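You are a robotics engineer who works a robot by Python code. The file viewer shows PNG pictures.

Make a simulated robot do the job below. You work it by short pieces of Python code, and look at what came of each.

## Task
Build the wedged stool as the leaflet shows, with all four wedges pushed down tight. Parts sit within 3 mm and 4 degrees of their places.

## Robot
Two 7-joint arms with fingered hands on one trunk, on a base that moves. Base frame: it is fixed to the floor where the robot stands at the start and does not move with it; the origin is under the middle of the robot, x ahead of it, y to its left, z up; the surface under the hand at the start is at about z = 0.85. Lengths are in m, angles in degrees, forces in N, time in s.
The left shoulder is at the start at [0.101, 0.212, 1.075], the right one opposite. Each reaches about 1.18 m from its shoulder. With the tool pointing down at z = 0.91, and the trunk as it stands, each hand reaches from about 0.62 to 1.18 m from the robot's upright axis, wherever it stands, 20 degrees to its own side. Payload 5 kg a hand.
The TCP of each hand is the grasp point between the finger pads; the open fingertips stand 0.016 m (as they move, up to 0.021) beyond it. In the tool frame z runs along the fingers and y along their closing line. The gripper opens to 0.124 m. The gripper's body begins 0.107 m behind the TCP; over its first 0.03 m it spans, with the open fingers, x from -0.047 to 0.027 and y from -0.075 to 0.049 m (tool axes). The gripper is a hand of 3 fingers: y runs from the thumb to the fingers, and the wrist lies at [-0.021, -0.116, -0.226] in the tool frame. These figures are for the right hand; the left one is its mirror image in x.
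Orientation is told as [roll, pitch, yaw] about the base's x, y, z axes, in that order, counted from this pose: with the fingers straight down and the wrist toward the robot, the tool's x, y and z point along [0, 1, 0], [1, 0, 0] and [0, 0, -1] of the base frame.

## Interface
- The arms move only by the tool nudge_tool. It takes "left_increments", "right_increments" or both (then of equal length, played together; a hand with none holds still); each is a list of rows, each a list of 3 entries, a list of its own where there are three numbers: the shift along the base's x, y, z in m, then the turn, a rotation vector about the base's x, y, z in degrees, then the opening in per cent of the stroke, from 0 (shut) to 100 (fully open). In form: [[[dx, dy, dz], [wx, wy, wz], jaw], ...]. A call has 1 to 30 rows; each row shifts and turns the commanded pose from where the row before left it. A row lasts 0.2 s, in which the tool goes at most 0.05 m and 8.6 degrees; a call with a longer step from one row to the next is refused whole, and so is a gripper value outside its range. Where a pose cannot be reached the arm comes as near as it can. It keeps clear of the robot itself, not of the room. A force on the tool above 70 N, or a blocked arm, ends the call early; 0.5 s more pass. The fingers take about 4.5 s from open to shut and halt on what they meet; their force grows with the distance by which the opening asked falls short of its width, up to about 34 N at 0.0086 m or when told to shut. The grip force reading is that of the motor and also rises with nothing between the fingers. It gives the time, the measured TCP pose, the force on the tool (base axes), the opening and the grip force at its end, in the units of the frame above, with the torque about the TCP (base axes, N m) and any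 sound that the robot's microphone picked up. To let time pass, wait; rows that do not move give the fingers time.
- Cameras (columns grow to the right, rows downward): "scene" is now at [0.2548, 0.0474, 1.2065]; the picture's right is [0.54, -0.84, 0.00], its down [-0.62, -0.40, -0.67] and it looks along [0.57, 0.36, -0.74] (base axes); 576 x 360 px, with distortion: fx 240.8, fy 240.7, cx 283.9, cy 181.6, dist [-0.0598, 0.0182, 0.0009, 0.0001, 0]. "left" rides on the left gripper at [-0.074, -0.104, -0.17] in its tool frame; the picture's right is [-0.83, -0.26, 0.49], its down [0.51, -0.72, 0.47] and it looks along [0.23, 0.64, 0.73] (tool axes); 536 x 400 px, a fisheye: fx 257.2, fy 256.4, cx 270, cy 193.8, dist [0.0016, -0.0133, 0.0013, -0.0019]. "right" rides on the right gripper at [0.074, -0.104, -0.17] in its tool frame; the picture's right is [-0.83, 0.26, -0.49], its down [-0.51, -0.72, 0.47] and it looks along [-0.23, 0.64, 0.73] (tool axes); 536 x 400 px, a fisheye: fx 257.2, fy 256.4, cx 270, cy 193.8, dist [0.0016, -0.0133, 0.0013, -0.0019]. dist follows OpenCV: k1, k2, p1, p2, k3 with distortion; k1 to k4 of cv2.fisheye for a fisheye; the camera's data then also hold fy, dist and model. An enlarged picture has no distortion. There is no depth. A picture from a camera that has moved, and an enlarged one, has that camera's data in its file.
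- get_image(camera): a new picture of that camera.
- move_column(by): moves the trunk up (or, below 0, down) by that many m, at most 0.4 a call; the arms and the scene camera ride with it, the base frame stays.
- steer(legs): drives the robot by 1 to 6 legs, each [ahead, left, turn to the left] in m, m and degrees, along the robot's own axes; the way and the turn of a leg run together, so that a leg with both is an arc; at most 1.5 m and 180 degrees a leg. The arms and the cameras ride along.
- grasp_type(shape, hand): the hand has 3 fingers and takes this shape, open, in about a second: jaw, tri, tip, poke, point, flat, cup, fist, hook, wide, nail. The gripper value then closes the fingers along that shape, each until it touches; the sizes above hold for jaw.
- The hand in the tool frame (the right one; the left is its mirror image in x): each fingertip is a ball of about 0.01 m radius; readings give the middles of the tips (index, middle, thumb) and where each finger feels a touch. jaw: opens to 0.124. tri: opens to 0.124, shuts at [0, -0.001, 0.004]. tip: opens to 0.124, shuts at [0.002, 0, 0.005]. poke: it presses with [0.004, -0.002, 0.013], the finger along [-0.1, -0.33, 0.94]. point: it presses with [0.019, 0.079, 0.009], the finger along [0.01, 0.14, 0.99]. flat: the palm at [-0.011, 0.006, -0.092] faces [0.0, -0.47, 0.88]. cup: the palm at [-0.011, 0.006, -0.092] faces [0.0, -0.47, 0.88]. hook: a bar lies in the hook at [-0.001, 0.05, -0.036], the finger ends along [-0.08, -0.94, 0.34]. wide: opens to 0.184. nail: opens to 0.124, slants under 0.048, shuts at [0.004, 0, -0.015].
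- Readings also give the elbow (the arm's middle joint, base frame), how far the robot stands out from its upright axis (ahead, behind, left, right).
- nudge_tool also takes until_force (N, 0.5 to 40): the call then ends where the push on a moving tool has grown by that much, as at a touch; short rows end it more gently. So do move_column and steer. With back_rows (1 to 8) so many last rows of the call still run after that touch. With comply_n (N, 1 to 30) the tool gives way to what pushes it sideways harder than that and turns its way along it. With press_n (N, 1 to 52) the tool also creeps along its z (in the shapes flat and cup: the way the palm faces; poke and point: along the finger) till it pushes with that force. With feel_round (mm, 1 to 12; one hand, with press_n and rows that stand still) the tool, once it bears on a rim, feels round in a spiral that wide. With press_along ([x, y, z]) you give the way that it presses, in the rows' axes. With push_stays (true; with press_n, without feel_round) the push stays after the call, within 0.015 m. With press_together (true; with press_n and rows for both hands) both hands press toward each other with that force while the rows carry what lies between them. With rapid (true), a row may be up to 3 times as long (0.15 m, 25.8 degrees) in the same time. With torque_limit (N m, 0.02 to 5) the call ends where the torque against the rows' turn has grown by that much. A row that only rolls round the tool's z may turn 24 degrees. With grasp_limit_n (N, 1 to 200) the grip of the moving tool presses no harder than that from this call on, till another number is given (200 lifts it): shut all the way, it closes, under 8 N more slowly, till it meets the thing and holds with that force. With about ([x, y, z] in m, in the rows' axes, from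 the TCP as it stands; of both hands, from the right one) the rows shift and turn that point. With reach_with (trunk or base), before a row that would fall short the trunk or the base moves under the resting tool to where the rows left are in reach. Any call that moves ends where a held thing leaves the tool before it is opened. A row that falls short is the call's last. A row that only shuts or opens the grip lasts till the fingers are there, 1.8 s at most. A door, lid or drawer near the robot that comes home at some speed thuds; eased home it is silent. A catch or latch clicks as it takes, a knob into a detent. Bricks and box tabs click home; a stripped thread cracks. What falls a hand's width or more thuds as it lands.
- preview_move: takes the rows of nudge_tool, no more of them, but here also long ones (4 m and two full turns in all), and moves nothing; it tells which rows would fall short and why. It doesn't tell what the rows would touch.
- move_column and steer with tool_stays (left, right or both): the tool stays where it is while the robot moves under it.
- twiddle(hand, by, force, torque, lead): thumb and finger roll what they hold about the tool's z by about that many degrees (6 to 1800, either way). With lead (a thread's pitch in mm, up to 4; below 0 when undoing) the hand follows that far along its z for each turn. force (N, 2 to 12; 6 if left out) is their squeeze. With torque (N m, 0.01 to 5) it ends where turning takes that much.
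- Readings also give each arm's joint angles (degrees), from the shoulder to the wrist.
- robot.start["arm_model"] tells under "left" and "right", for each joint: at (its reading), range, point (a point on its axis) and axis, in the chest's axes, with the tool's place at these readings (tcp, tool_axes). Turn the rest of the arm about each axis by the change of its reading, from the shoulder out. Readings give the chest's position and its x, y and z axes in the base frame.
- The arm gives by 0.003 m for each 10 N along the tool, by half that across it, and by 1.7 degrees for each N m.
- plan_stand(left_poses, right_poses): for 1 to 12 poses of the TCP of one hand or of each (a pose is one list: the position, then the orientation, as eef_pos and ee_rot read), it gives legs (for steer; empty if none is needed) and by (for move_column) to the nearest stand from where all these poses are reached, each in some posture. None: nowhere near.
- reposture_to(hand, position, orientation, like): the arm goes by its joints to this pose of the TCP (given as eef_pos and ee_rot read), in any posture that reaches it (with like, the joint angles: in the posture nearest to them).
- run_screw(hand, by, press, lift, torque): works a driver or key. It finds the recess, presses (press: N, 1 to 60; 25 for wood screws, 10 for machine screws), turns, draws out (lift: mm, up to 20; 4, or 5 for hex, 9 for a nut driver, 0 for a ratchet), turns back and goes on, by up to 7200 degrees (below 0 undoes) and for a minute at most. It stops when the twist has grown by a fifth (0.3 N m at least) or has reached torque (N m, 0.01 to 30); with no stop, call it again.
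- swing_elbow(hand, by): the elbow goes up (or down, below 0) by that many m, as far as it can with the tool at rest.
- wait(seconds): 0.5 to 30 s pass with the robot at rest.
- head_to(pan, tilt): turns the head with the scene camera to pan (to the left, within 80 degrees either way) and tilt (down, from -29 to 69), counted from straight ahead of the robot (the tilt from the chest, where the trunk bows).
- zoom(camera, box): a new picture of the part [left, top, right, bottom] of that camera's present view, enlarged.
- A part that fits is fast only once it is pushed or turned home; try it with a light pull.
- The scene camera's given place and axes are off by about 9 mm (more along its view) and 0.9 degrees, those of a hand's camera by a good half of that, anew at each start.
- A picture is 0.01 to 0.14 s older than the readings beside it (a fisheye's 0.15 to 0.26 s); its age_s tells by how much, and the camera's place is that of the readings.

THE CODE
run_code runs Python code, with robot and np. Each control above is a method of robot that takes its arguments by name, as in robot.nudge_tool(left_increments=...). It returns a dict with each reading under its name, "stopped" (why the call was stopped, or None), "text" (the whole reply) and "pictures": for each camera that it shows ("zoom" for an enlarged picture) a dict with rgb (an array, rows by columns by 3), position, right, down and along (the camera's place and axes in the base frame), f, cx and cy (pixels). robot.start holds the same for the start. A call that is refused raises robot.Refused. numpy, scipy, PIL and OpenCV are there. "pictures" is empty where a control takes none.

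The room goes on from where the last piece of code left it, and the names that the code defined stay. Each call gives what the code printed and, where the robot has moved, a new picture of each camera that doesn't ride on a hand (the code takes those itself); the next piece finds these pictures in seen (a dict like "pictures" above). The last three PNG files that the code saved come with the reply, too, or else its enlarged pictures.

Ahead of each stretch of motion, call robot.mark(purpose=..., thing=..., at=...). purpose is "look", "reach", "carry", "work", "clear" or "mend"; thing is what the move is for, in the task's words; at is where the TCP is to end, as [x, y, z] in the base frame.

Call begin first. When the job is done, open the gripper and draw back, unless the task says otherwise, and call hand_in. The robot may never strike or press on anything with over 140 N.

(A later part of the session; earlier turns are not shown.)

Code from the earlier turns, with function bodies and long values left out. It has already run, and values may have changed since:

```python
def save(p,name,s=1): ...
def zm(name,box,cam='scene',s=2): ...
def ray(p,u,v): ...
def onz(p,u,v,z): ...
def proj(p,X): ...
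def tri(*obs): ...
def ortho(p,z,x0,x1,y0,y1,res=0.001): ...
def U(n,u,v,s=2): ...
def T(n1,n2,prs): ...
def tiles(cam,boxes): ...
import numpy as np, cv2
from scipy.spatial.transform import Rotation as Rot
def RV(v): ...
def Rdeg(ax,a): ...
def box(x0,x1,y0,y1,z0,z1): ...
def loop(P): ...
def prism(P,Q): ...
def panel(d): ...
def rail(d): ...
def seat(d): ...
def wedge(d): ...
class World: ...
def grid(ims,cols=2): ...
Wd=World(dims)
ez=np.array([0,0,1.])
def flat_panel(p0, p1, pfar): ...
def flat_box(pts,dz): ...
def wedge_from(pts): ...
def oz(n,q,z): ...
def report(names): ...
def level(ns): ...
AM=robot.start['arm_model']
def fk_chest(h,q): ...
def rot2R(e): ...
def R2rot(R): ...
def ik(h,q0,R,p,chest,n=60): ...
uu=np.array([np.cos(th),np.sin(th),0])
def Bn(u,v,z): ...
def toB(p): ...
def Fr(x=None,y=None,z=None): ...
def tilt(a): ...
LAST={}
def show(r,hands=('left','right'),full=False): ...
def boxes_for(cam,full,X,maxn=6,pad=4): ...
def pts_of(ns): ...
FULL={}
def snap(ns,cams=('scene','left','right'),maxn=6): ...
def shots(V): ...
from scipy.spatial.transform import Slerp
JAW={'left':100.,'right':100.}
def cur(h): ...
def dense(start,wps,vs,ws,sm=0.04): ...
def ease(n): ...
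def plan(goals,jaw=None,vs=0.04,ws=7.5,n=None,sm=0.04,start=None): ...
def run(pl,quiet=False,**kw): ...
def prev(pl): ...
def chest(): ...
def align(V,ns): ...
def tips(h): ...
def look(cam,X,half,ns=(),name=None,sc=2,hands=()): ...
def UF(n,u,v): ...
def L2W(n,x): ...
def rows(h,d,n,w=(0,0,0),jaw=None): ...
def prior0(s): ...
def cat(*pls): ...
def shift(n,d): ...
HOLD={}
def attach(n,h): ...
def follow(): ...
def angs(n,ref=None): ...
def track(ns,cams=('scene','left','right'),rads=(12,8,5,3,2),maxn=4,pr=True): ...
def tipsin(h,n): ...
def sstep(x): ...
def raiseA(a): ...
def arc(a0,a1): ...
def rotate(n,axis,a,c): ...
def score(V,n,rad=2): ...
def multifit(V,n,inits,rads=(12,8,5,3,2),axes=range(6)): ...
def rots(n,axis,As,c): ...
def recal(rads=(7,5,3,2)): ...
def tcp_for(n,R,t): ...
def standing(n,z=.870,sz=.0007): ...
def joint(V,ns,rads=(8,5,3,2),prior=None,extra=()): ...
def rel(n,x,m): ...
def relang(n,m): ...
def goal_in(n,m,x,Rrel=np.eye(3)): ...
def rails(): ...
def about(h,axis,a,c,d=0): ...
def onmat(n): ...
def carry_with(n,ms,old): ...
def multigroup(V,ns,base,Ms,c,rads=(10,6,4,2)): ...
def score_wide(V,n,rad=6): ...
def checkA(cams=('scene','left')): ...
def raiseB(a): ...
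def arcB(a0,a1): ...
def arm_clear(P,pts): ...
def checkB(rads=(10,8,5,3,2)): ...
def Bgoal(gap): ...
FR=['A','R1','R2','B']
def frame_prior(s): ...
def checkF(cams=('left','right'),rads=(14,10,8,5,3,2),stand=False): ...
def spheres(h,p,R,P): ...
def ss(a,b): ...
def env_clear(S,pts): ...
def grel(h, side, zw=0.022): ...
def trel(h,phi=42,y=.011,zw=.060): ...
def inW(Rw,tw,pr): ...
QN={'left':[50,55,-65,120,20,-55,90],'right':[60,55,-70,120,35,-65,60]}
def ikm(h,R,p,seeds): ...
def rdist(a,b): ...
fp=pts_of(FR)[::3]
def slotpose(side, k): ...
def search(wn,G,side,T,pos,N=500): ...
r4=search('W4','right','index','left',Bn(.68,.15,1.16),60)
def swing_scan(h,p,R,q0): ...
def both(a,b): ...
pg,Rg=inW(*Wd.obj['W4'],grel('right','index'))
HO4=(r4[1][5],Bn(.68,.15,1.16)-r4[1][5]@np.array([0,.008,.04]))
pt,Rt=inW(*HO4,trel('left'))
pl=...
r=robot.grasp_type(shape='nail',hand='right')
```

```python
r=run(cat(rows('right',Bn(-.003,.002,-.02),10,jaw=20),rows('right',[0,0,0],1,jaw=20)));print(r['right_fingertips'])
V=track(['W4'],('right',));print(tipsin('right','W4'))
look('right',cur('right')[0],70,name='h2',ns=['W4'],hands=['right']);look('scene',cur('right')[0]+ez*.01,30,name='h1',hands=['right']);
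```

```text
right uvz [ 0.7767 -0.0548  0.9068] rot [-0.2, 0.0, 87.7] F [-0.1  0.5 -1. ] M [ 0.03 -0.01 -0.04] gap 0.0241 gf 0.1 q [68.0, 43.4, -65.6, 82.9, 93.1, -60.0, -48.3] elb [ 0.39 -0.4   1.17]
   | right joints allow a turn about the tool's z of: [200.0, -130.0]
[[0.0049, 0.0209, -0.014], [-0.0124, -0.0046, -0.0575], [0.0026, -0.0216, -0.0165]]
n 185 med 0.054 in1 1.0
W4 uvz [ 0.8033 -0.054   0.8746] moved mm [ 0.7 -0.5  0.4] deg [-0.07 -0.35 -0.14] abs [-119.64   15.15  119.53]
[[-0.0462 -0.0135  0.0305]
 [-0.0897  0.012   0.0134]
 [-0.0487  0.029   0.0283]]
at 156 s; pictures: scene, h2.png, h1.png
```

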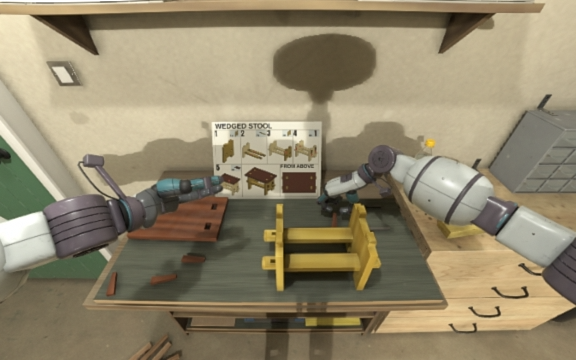

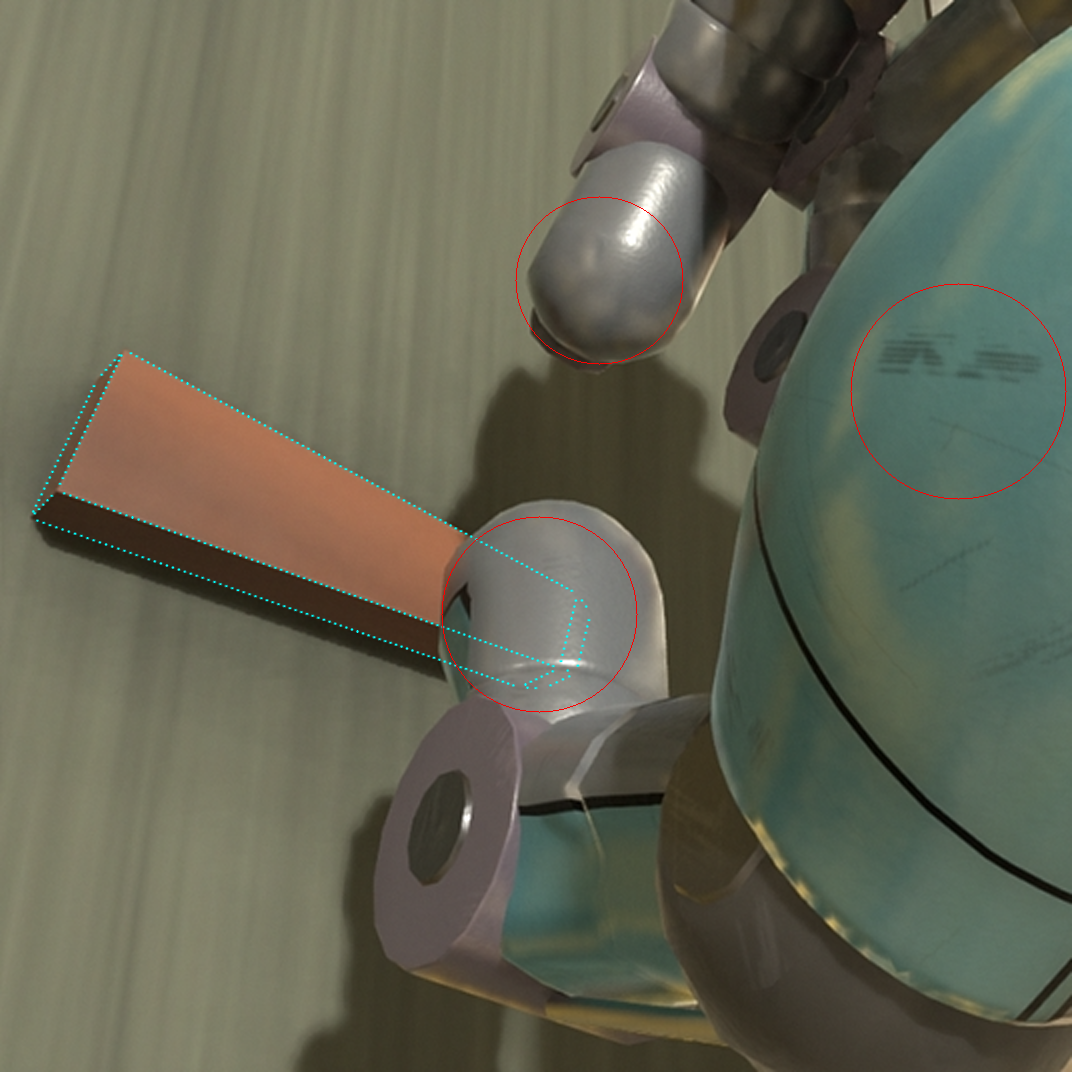

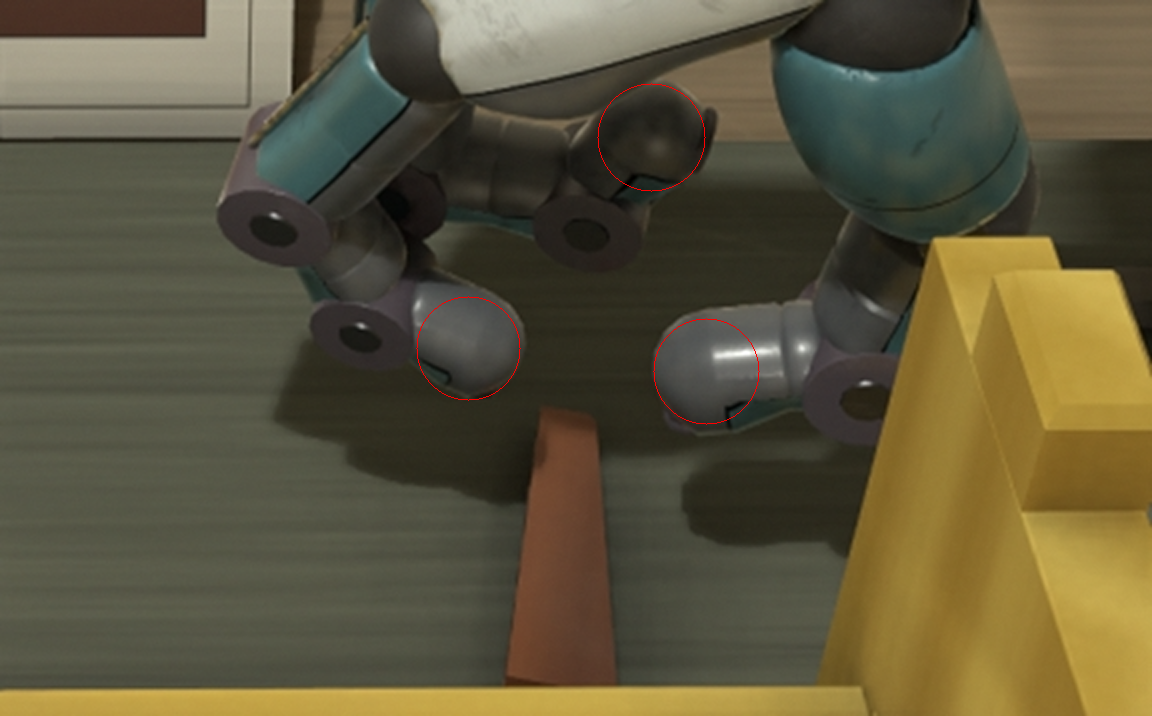

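```python
def nail_pick(h,wn,zw=.025):
    t=tipsin(h,wn);m=(t[0]+t[2])/2;d=Wd.obj[wn][0]@np.array([0,.005+zw/14-m[1],zw-m[2]]);d[2]=.8695-cur(h)[0][2]
    r=run(plan({h:[(cur(h)[0]+d,None)]},vs=.015),quiet=True)
    r=run(rows(h,[0,0,0],4),press_n=3);print(tipsin(h,wn))
    r=run(rows(h,[0,0,0],3,jaw=0),press_n=3,grasp_limit_n=5)
    r=run(rows(h,[0,0,.032],4));print(r[h+'_fingertips']);return r
r=nail_pick('right','W4');shift('W4',ez*.031)
V=track(['W4'],('right','scene'),rads=(24,16,10,6,3,2));print(tipsin('right','W4'))
look('right',cur('right')[0],70,name='h2',ns=['W4'],hands=['right']);look('scene',cur('right')[0]+ez*.01,30,name='h1',hands=['right']);
```

```text
right uvz [ 0.7803 -0.0542  0.865 ] rot [-0.2, -0.1, 87.7] F [ 0.2 -0.1  1.4] M [0.05 0.01 0.03] gap 0.025 gf 0.1 q [66.1, 41.6, -66.5, 79.0, 93.3, -57.8, -51.8] elb [ 0.39 -0.39  1.15]
   | left_mean force: [-0.24, 0.0, -0.06]
   | right_mean force: [-0.15, -0.03, -0.1]
   | right_touch: [[0.0099, 0.0156, -0.0052], -, -]
   | right joints allow a turn about the tool's z of: [200.0, -130.0]
[[-0.0055 -0.0158  0.0272]
 [-0.0469  0.0106  0.0098]
 [-0.0061  0.0296  0.0264]]
right uvz [ 0.7819 -0.0543  0.8647] rot [-0.2, -0.1, 87.7] F [-0.9 -0.1  3.6] M [0.01 0.01 0.03] gap 0.0091 gf 4.7 q [66.0, 41.5, -66.5, 78.8, 93.4, -57.8, -51.9] elb [ 0.39 -0.39  1.15]
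   | left_mean force: [0.04, -0.27, -0.02]
   | right_mean force: [-0.34, -0.21, 2.26]
   | right_touch: [[0.0062, 0.0059, -0.0112], -, [0.0046, -0.0093, -0.0152]]
   | right joints allow a turn about the tool's z of: [200.0, -130.0]
right uvz [ 0.7811 -0.0545  0.8944] rot [-0.2, 0.2, 87.6] F [ 0.5  0.5 -1. ] M [ 0.01 -0.02  0.03] gap 0.0087 gf 4.8 q [67.4, 42.5, -65.7, 81.2, 93.1, -59.6, -49.6] elb [ 0.39 -0.39  1.17]
   | right_touch: [[0.0052, 0.0055, -0.0145], -, [0.0042, -0.0094, -0.0154]]
   | right joints allow a turn about the tool's z of: [200.0, -130.0]
[[0.0061, 0.0121, -0.0142], [-0.0131, -0.0038, -0.0681], [0.0031, -0.0176, -0.0171]]
n 264 med 0.382 in1 0.928
W4 uvz [ 0.8021 -0.0549  0.9071] moved mm [-1.2 -0.9  1.5] deg [-1.27 -0.64  0.99] abs [-121.55   15.48  119.75]
[[-0.002  -0.0077  0.0263]
 [-0.0554  0.0094  0.0067]
 [-0.0044  0.0221  0.0239]]
at 161 s; pictures: scene, h2.png, h1.png
```

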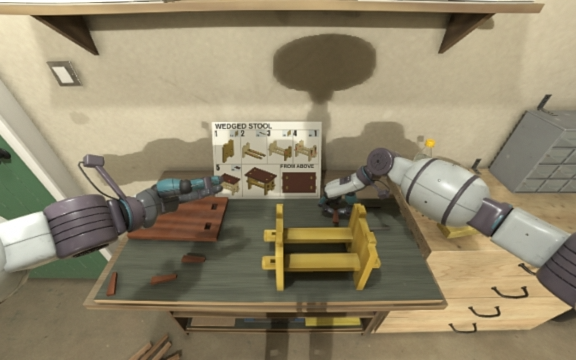

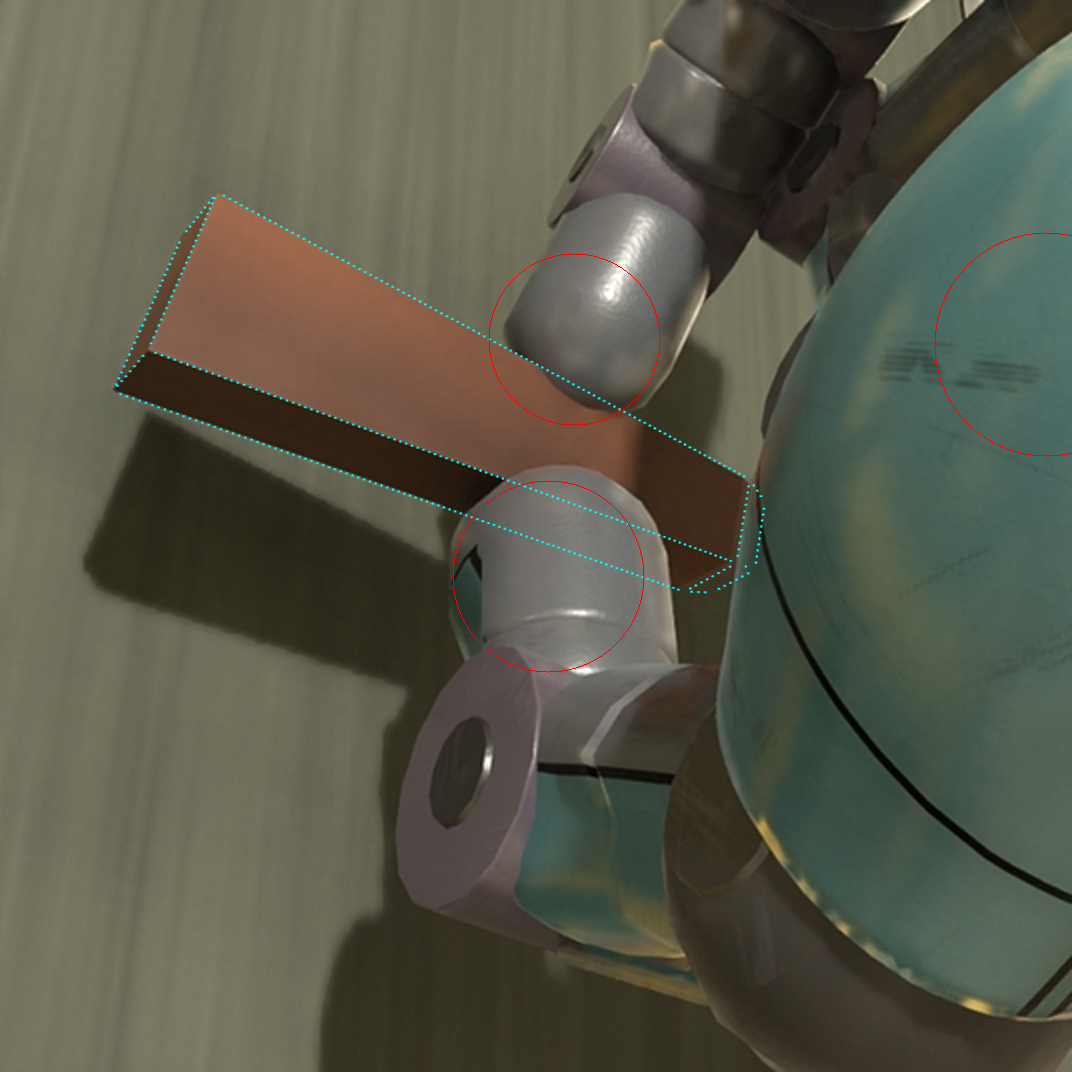

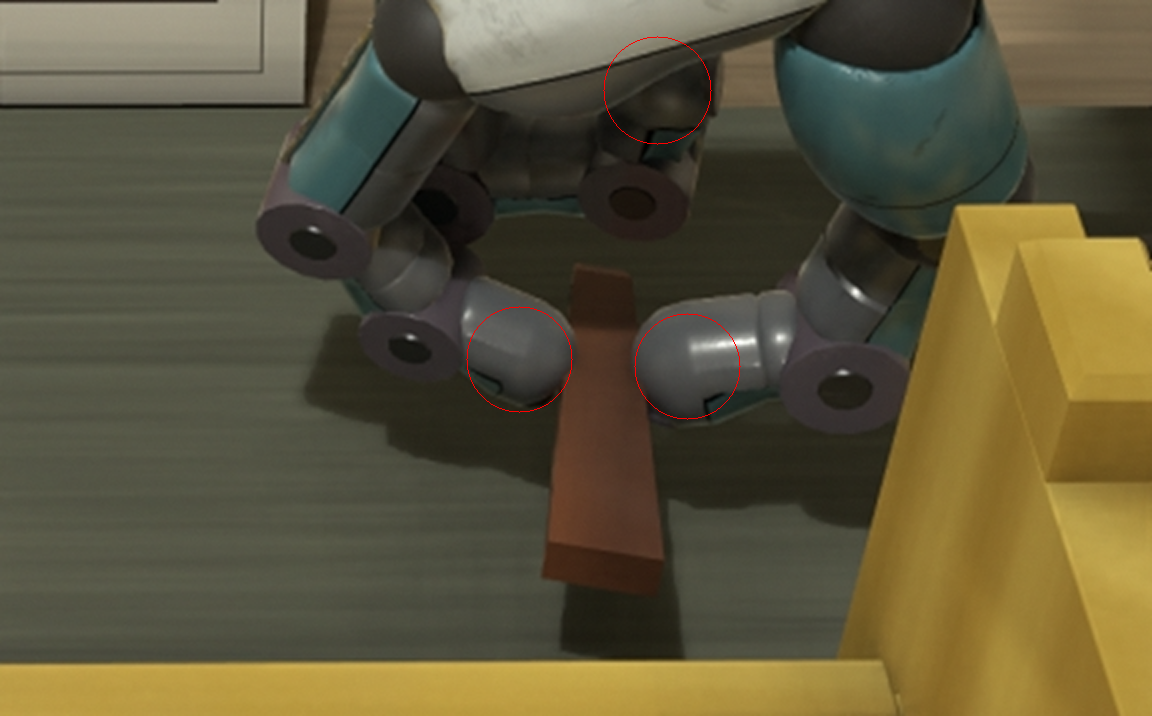

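```python
attach('W4','right')
r=robot.grasp_type(shape='tip',hand='left');LAST.update(r);JAW['left']=100
def simulate(goals,sm=.04,N=15,skip=12,pr=True):
    D={h:dense(cur(h),goals.get(h,[cur(h)]),.04,7.5,sm) for h in ('left','right')};q={h:LAST[h+'_joint angles'] for h in D};fp=pts_of(FR)[::2];rep=[]
    for s in np.linspace(0,1,N):
        S={};row=[]
        for h,(c,X,sl) in D.items():
            R=sl(s).as_matrix();p=X[int(s*400)];q[h],e,P=ik(h,q[h],R,p,chest(),8);S[h]=spheres(h,p,R,P);ec=env_clear(S[h],fp)
            row+=[e,ec[0][:skip].min(),ec[0][skip:].min(),ec[1][skip:].min(),ec[2].min()]
        rep.append(row+[ss(S['left'],S['right']).min()])
    rep=np.array(rep)
    print('L err %.3f fingers %.3f arm %.3f table %.3f leaflet %.3f'%(rep[:,0].max(),*rep[:,1:5].min(0)),'| R err %.3f fingers %.3f arm %.3f table %.3f leaflet %.3f'%(rep[:,5].max(),*rep[:,6:10].min(0)),'| hands %.3f'%rep[:,10].min(),{h:np.round(q[h]).astype(int).tolist() for h in q})
pG=tcp_for('W4',*HO4);pt,Rt=inW(*HO4,trel('left'))
goals={'right':[(Bn(.775,-.05,1.10),Rdeg(ez,-15)@cur('right')[1]),pG],'left':[(pt-Rt[:,2]*.055,Rt)]}
simulate(goals);pl=plan(goals,jaw={'left':26});prev(pl)
prev(plan({'right':goals['right'],'left':[(pt,Rt)]},jaw={'left':26}))
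```

```text
L err 0.000 fingers 0.119 arm 0.174 table 0.254 leaflet 0.326 | R err 0.000 fingers 0.054 arm 0.031 table 0.103 leaflet 0.106 | hands 0.057 {'left': [56, 67, -59, 134, 29, -38, 172], 'right': [47, 27, -55, 131, -21, -86, 91]}
20 rows: every row is in reach
left fingertips at the last pose, as now bent (base frame): [[0.635, 0.384, 1.123], [0.551, 0.394, 1.161], [0.553, 0.323, 1.216]]
right fingertips at the last pose, as now bent (base frame): [[0.645, 0.274, 1.165], [0.602, 0.238, 1.181], [0.62, 0.279, 1.149]]
20 rows: every row is in reach
left fingertips at the last pose, as now bent (base frame): [[0.668, 0.341, 1.121], [0.583, 0.351, 1.159], [0.585, 0.28, 1.215]]
right fingertips at the last pose, as now bent (base frame): [[0.645, 0.274, 1.165], [0.602, 0.238, 1.181], [0.62, 0.279, 1.149]]
at 162 s; pictures: scene
```

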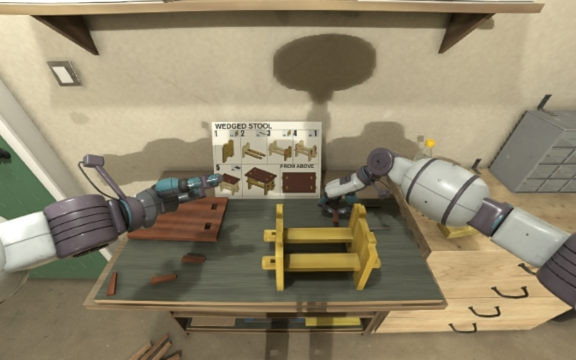

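```python
robot.mark(purpose='carry',thing='first wedge',at=pG[0].tolist())
r=run(pl)
follow();V=snap(['W4'],maxn=2)
P0=Wd.obj['W4']
for c in ('right','scene','left'):
    Wd.obj['W4']=P0
    try:
        Wd.fit([([p for p in V if p['cam']==c],['W4'])],[('obj','W4')],rads=(24,16,10,6,3,2));print(c,toB(L2W('W4',[0,.011,.06])),round(rdist(Wd.obj['W4'][0],P0[0]),1))
    except Exception as e: print(c,e)
print(tipsin('left','W4'))
look('left',L2W('W4',[0,.01,.05]),70,name='h2',ns=['W4'],hands=['left']);look('right',L2W('W4',[0,.01,.06]),70,name='h3',ns=['W4'],hands=['left']);look('scene',L2W('W4',[0,.01,.05]),60,name='h1',ns=['W4'],hands=['left']);
```

```text
right uvz [0.6893 0.1342 1.1451] rot [38.7, -32.8, -18.2] F [ 0.   1.1 -0.8] M [0.   0.02 0.01] gap 0.0087 gf 5.0 q [45.7, 26.6, -53.4, 131.5, -21.8, -85.2, 89.2] elb [ 0.33 -0.28  1.01]
left uvz [0.6558 0.2219 1.168 ] rot [-89.6, 42.7, 37.5] F [0.1 0.8 0.1] M [-0.03 -0.03 -0.03] gap 0.0301 gf 0.1 q [35.9, 58.1, -34.3, 134.4, 37.6, -44.9, 155.1] elb [0.21 0.72 1.13]
   | right_touch: [[0.0048, 0.0053, -0.0158], -, [0.0041, -0.0085, -0.0148]]
   | left joints allow a turn about the tool's z of: [360.0, -130.0]
   | right joints allow a turn about the tool's z of: [80.0, -360.0]
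n 232 med 0.268 in1 0.78
right [0.6817 0.1675 1.1699] 0.3
n 20 med 0.063 in1 0.95
scene [0.7078 0.1707 1.1514] 15.5
n 68 med 0.157 in1 0.838
left [0.685  0.1618 1.1654] 10.8
[[ 0.0269  0.0463  0.1088]
 [-0.0005  0.0911  0.155 ]
 [-0.025   0.0437  0.1149]]
at 167 s; pictures: scene, h2.png, h3.png, h1.png
```

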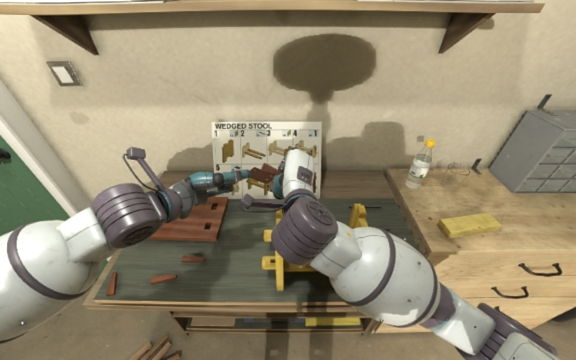

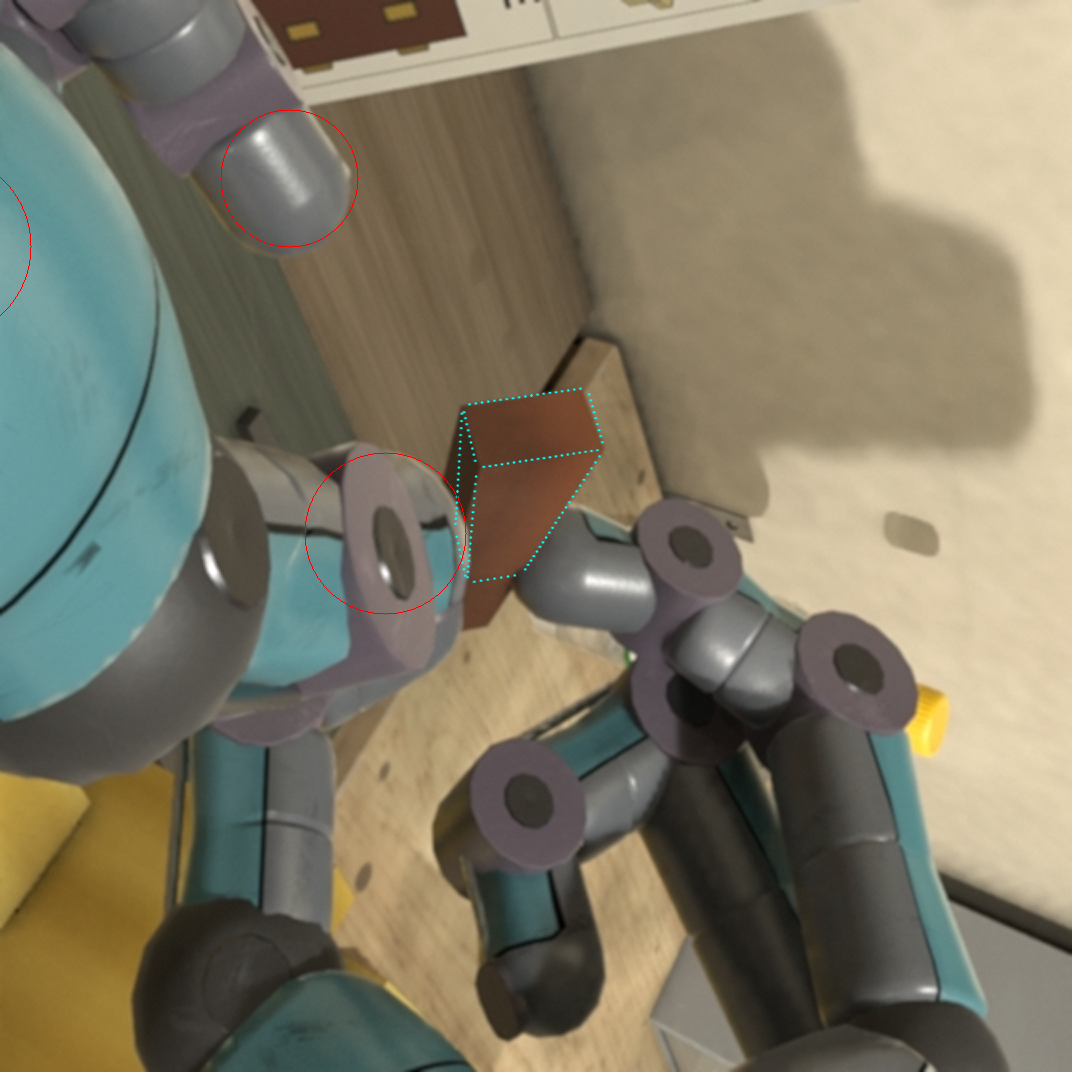

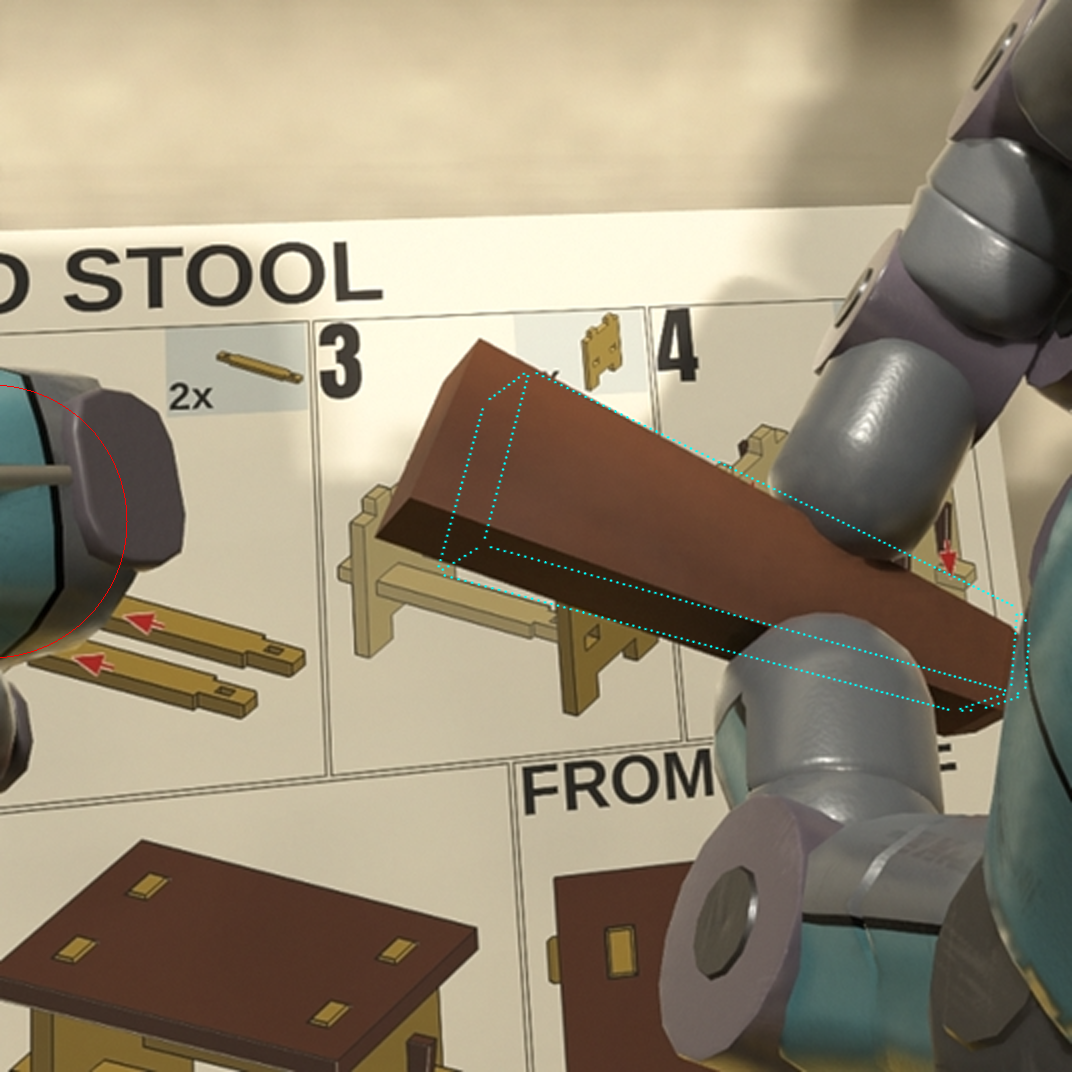

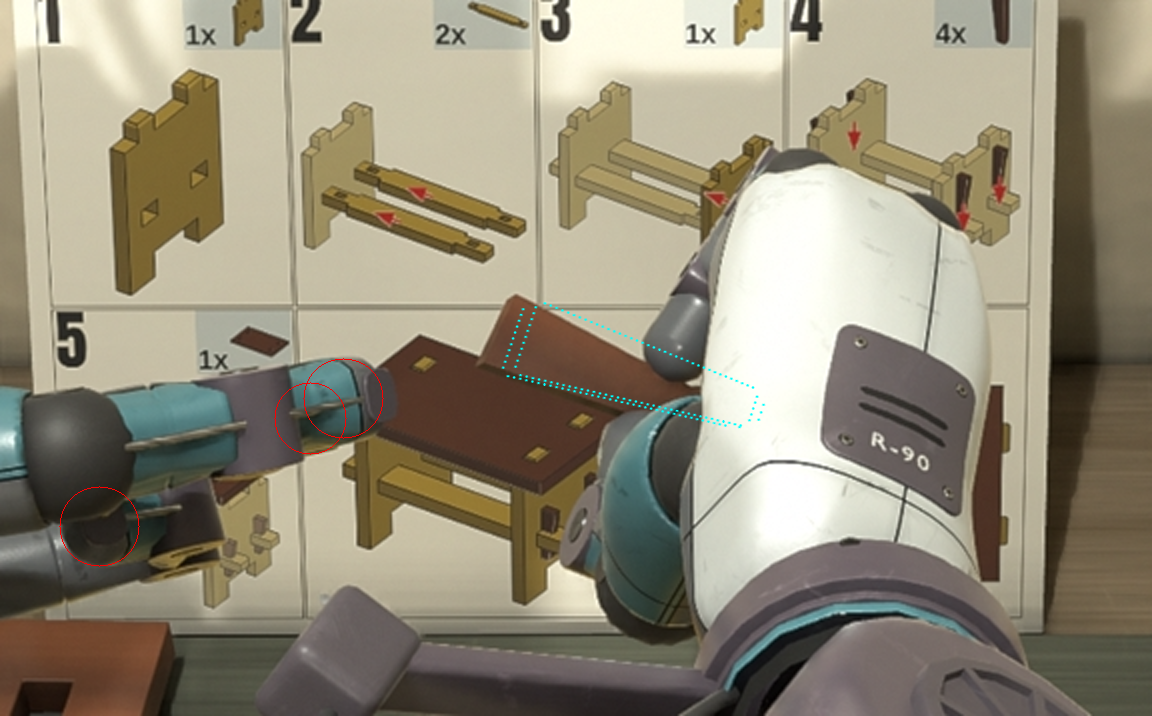

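```python
def wedge_for_taker(wn,G,T):
    follow();V=snap([wn],(G,T),maxn=2)
    Wd.fit([([p for p in V if p['cam']==G],[wn])],[('obj',wn)],rads=(16,10,6,3,2));attach(wn,G);P0=Wd.obj[wn]
    try:
        Wd.fit([([p for p in V if p['cam']==T],[wn])],[('obj',wn,(0,1,2))],rads=(24,16,10,6,3,2),prior=lambda s:(s.obj[wn][1]-P0[1])/.0008)
    except Exception as e: print('no view',e)
    print('taker sees offset mm',np.round((Wd.obj[wn][1]-P0[1])@P0[0]*1000,1))
Wd.obj['W4']=P0;wedge_for_taker('W4','right','left')
look('left',L2W('W4',[0,.01,.05]),50,name='h1',ns=['W4'],hands=['left'])
g=inW(*Wd.obj['W4'],trel('left'))
robot.mark(purpose='reach',thing='first wedge',at=g[0].tolist())
r=run(plan({'left':[g]},vs=.018));print(tipsin('left','W4'))
wedge_for_taker('W4','right','left');print(tipsin('left','W4'))
look('left',L2W('W4',[0,.01,.05]),50,name='h2',ns=['W4'],hands=['left']);follow();look('right',L2W('W4',[0,.01,.06]),60,name='h3',ns=['W4'],hands=['left']);
```

```text
n 232 med 0.275 in1 0.78
n 80 med 0.338 in1 0.912
taker sees offset mm [-0.5  1.9 -1.1]
left uvz [0.68   0.1707 1.1666] rot [-88.4, 42.2, 38.5] F [0.4 0.2 1.1] M [0.   0.02 0.03] gap 0.0301 gf 0.0 q [41.0, 49.1, -38.5, 131.8, 33.2, -52.0, 154.9] elb [0.26 0.68 1.09]
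   | right_touch: [[0.0051, 0.0048, -0.0146], -, [0.005, -0.0086, -0.015]]
   | left joints allow a turn about the tool's z of: [360.0, -60.0]
[[ 0.0281  0.0091  0.0593]
 [-0.0018  0.0607  0.0959]
 [-0.0242  0.0102  0.0584]]
n 113 med 0.4 in1 0.805
n 42 med 1.032 in1 0.476
taker sees offset mm [3.7 0.3 0.9]
[[ 0.0234  0.012   0.0596]
 [ 0.0012  0.0598  0.1055]
 [-0.0283  0.0134  0.0677]]
at 169 s; pictures: scene, h1.png, h2.png, h3.png
```

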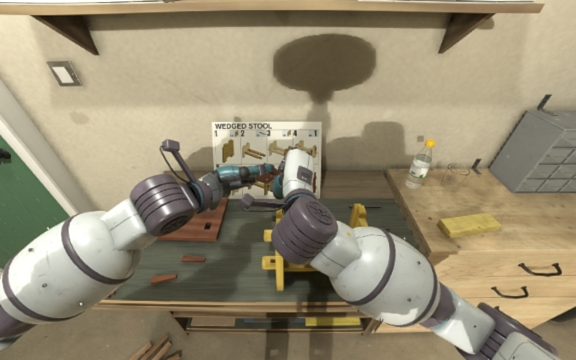

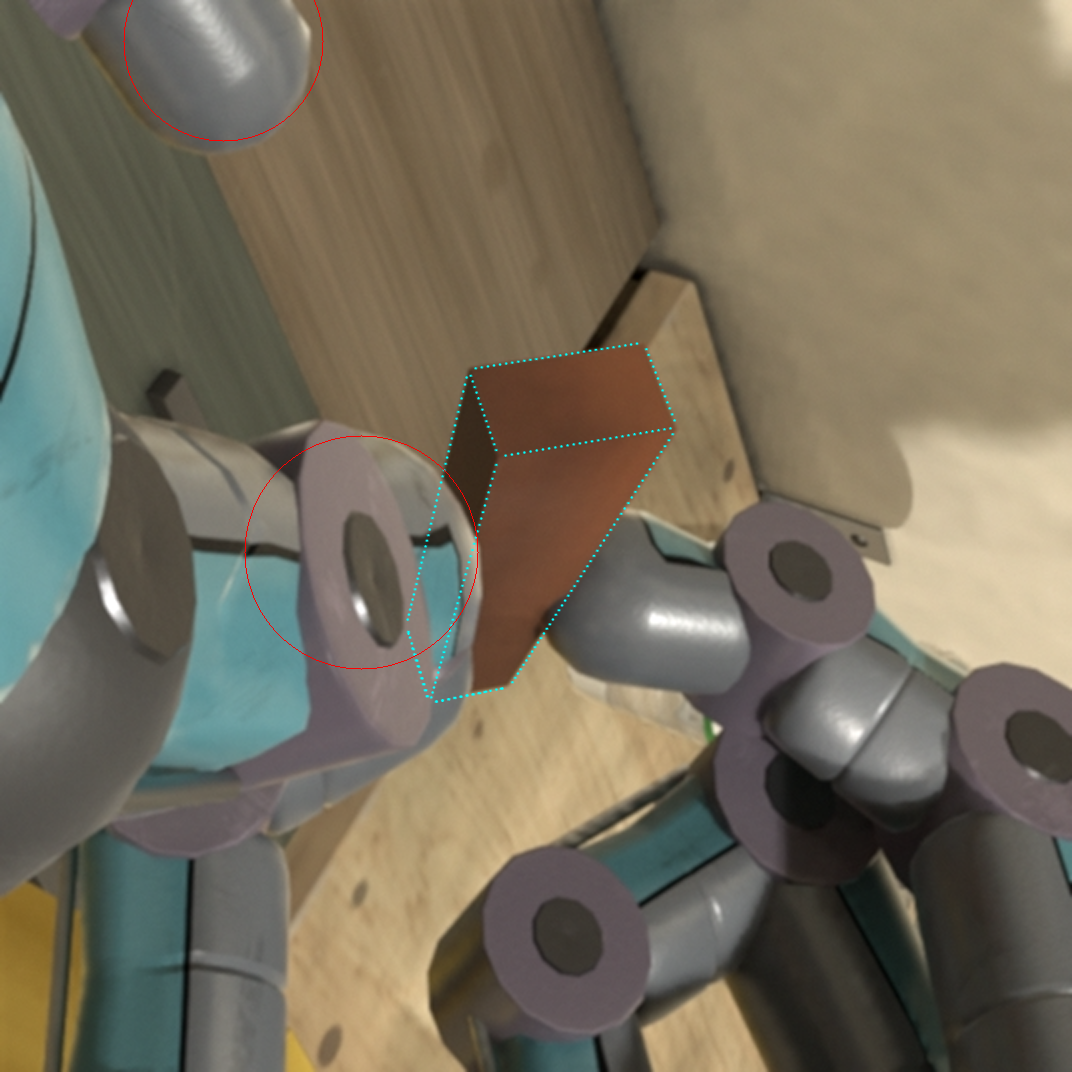

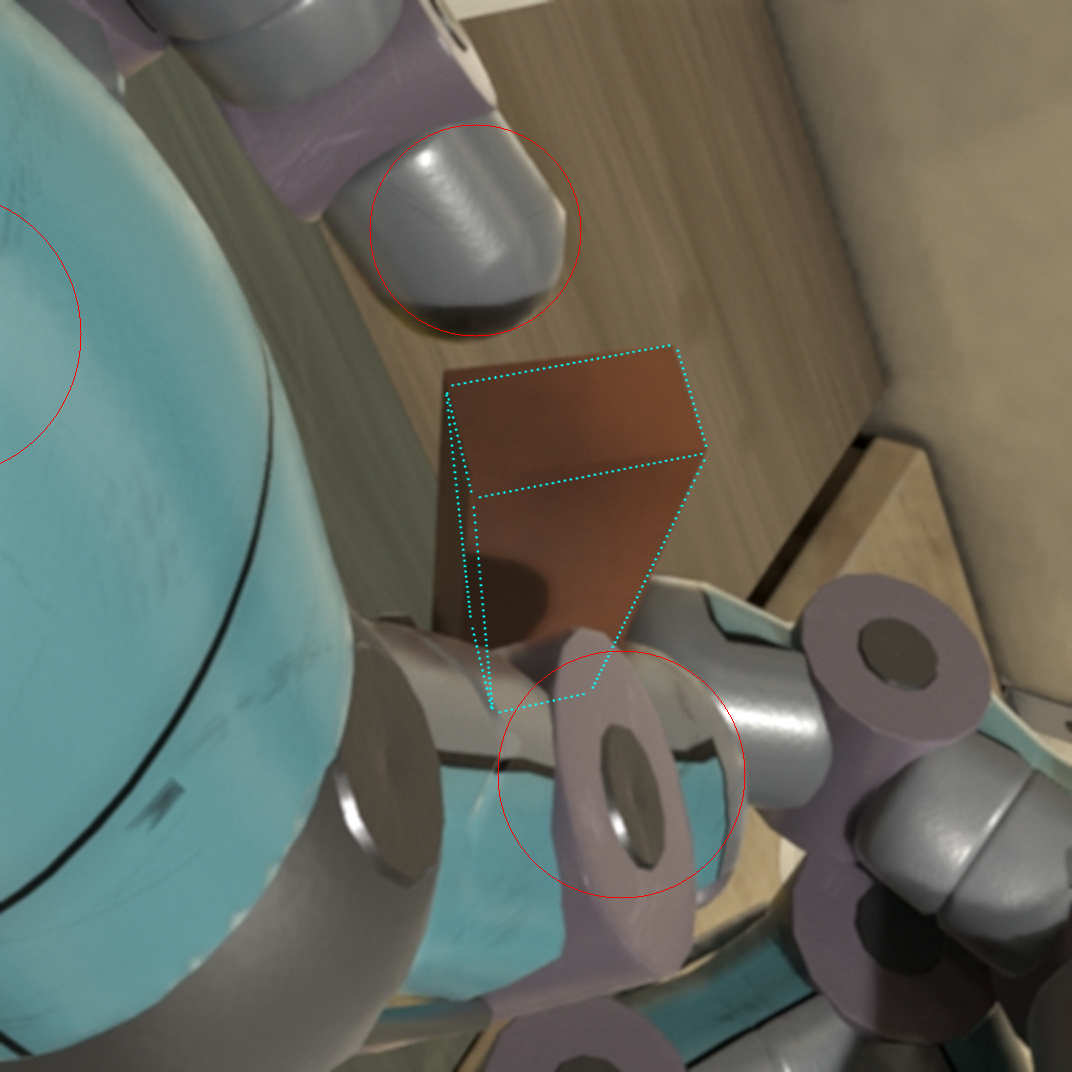

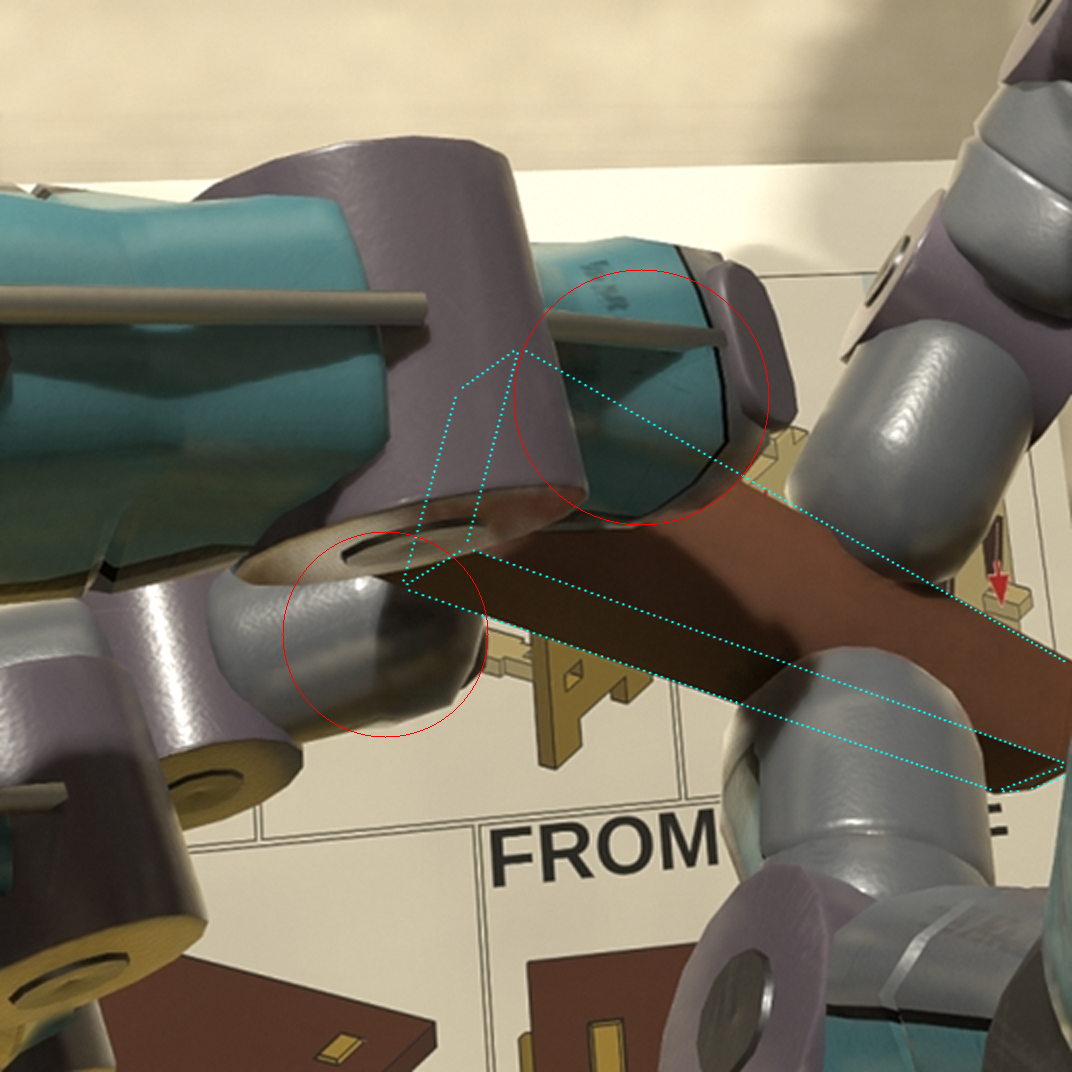

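```python
pr_=trel('left');Rw=g[1]@pr_[1].T;Wd.obj['W4']=(Rw,g[0]-Rw@pr_[0]);HOLD.clear()
r=run(cat(rows('left',Rw@np.array([-.001,.0022,.001]),2,jaw=19),rows('left',[0,0,0],2,jaw=0)),grasp_limit_n=10);print(r['left_fingertips'],tipsin('left','W4'));show(r,['right'])
look('left',L2W('W4',[0,.01,.05]),50,name='h2',ns=['W4'],hands=['left']);look('right',L2W('W4',[0,.01,.06]),60,name='h3',ns=['W4'],hands=['left']);
```

```text
left uvz [0.6777 0.1726 1.1677] rot [-88.4, 42.3, 38.5] F [0.8 0.8 1.3] M [-0.   -0.01  0.02] gap 0.0054 gf 10.1 q [38.6, 47.3, -35.2, 132.0, 34.1, -53.5, 152.0] elb [0.25 0.67 1.07]
   | left_mean force: [0.14, -0.44, 0.08]
   | left_touch: [[-0.0023, 0.0046, 0.0052], -, [-0.0008, -0.0063, 0.0022]]
   | right_mean force: [0.22, 0.89, -0.17]
   | right_touch: [[0.0041, 0.0052, -0.0123], -, [0.0053, -0.0094, -0.0152]]
   | left joints allow a turn about the tool's z of: [360.0, -60.0]
[[-0.0034, 0.0097, 0.0052], [0.0129, -0.0039, -0.0672], [0.0, -0.0145, 0.003]] [[ 0.0107  0.0094  0.0625]
 [-0.0033  0.0696  0.1056]
 [-0.0135  0.0133  0.0618]]
right uvz [0.6897 0.1343 1.1453] rot [38.6, -32.8, -18.1] F [0.6 0.4 0.3] M [ 0.01 -0.02  0.04] gap 0.0086 gf 5.1 q [45.7, 26.6, -53.4, 131.4, -21.7, -85.2, 89.2] elb [ 0.34 -0.28  1.01]
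   | left_mean force: [0.14, -0.44, 0.08]
   | left_touch: [[-0.0023, 0.0046, 0.0052], -, [-0.0008, -0.0063, 0.0022]]
   | right_mean force: [0.22, 0.89, -0.17]
   | right_touch: [[0.0041, 0.0052, -0.0123], -, [0.0053, -0.0094, -0.0152]]
   | left joints allow a turn about the tool's z of: [360.0, -60.0]
at 171 s; pictures: scene, h2.png, h3.png
```

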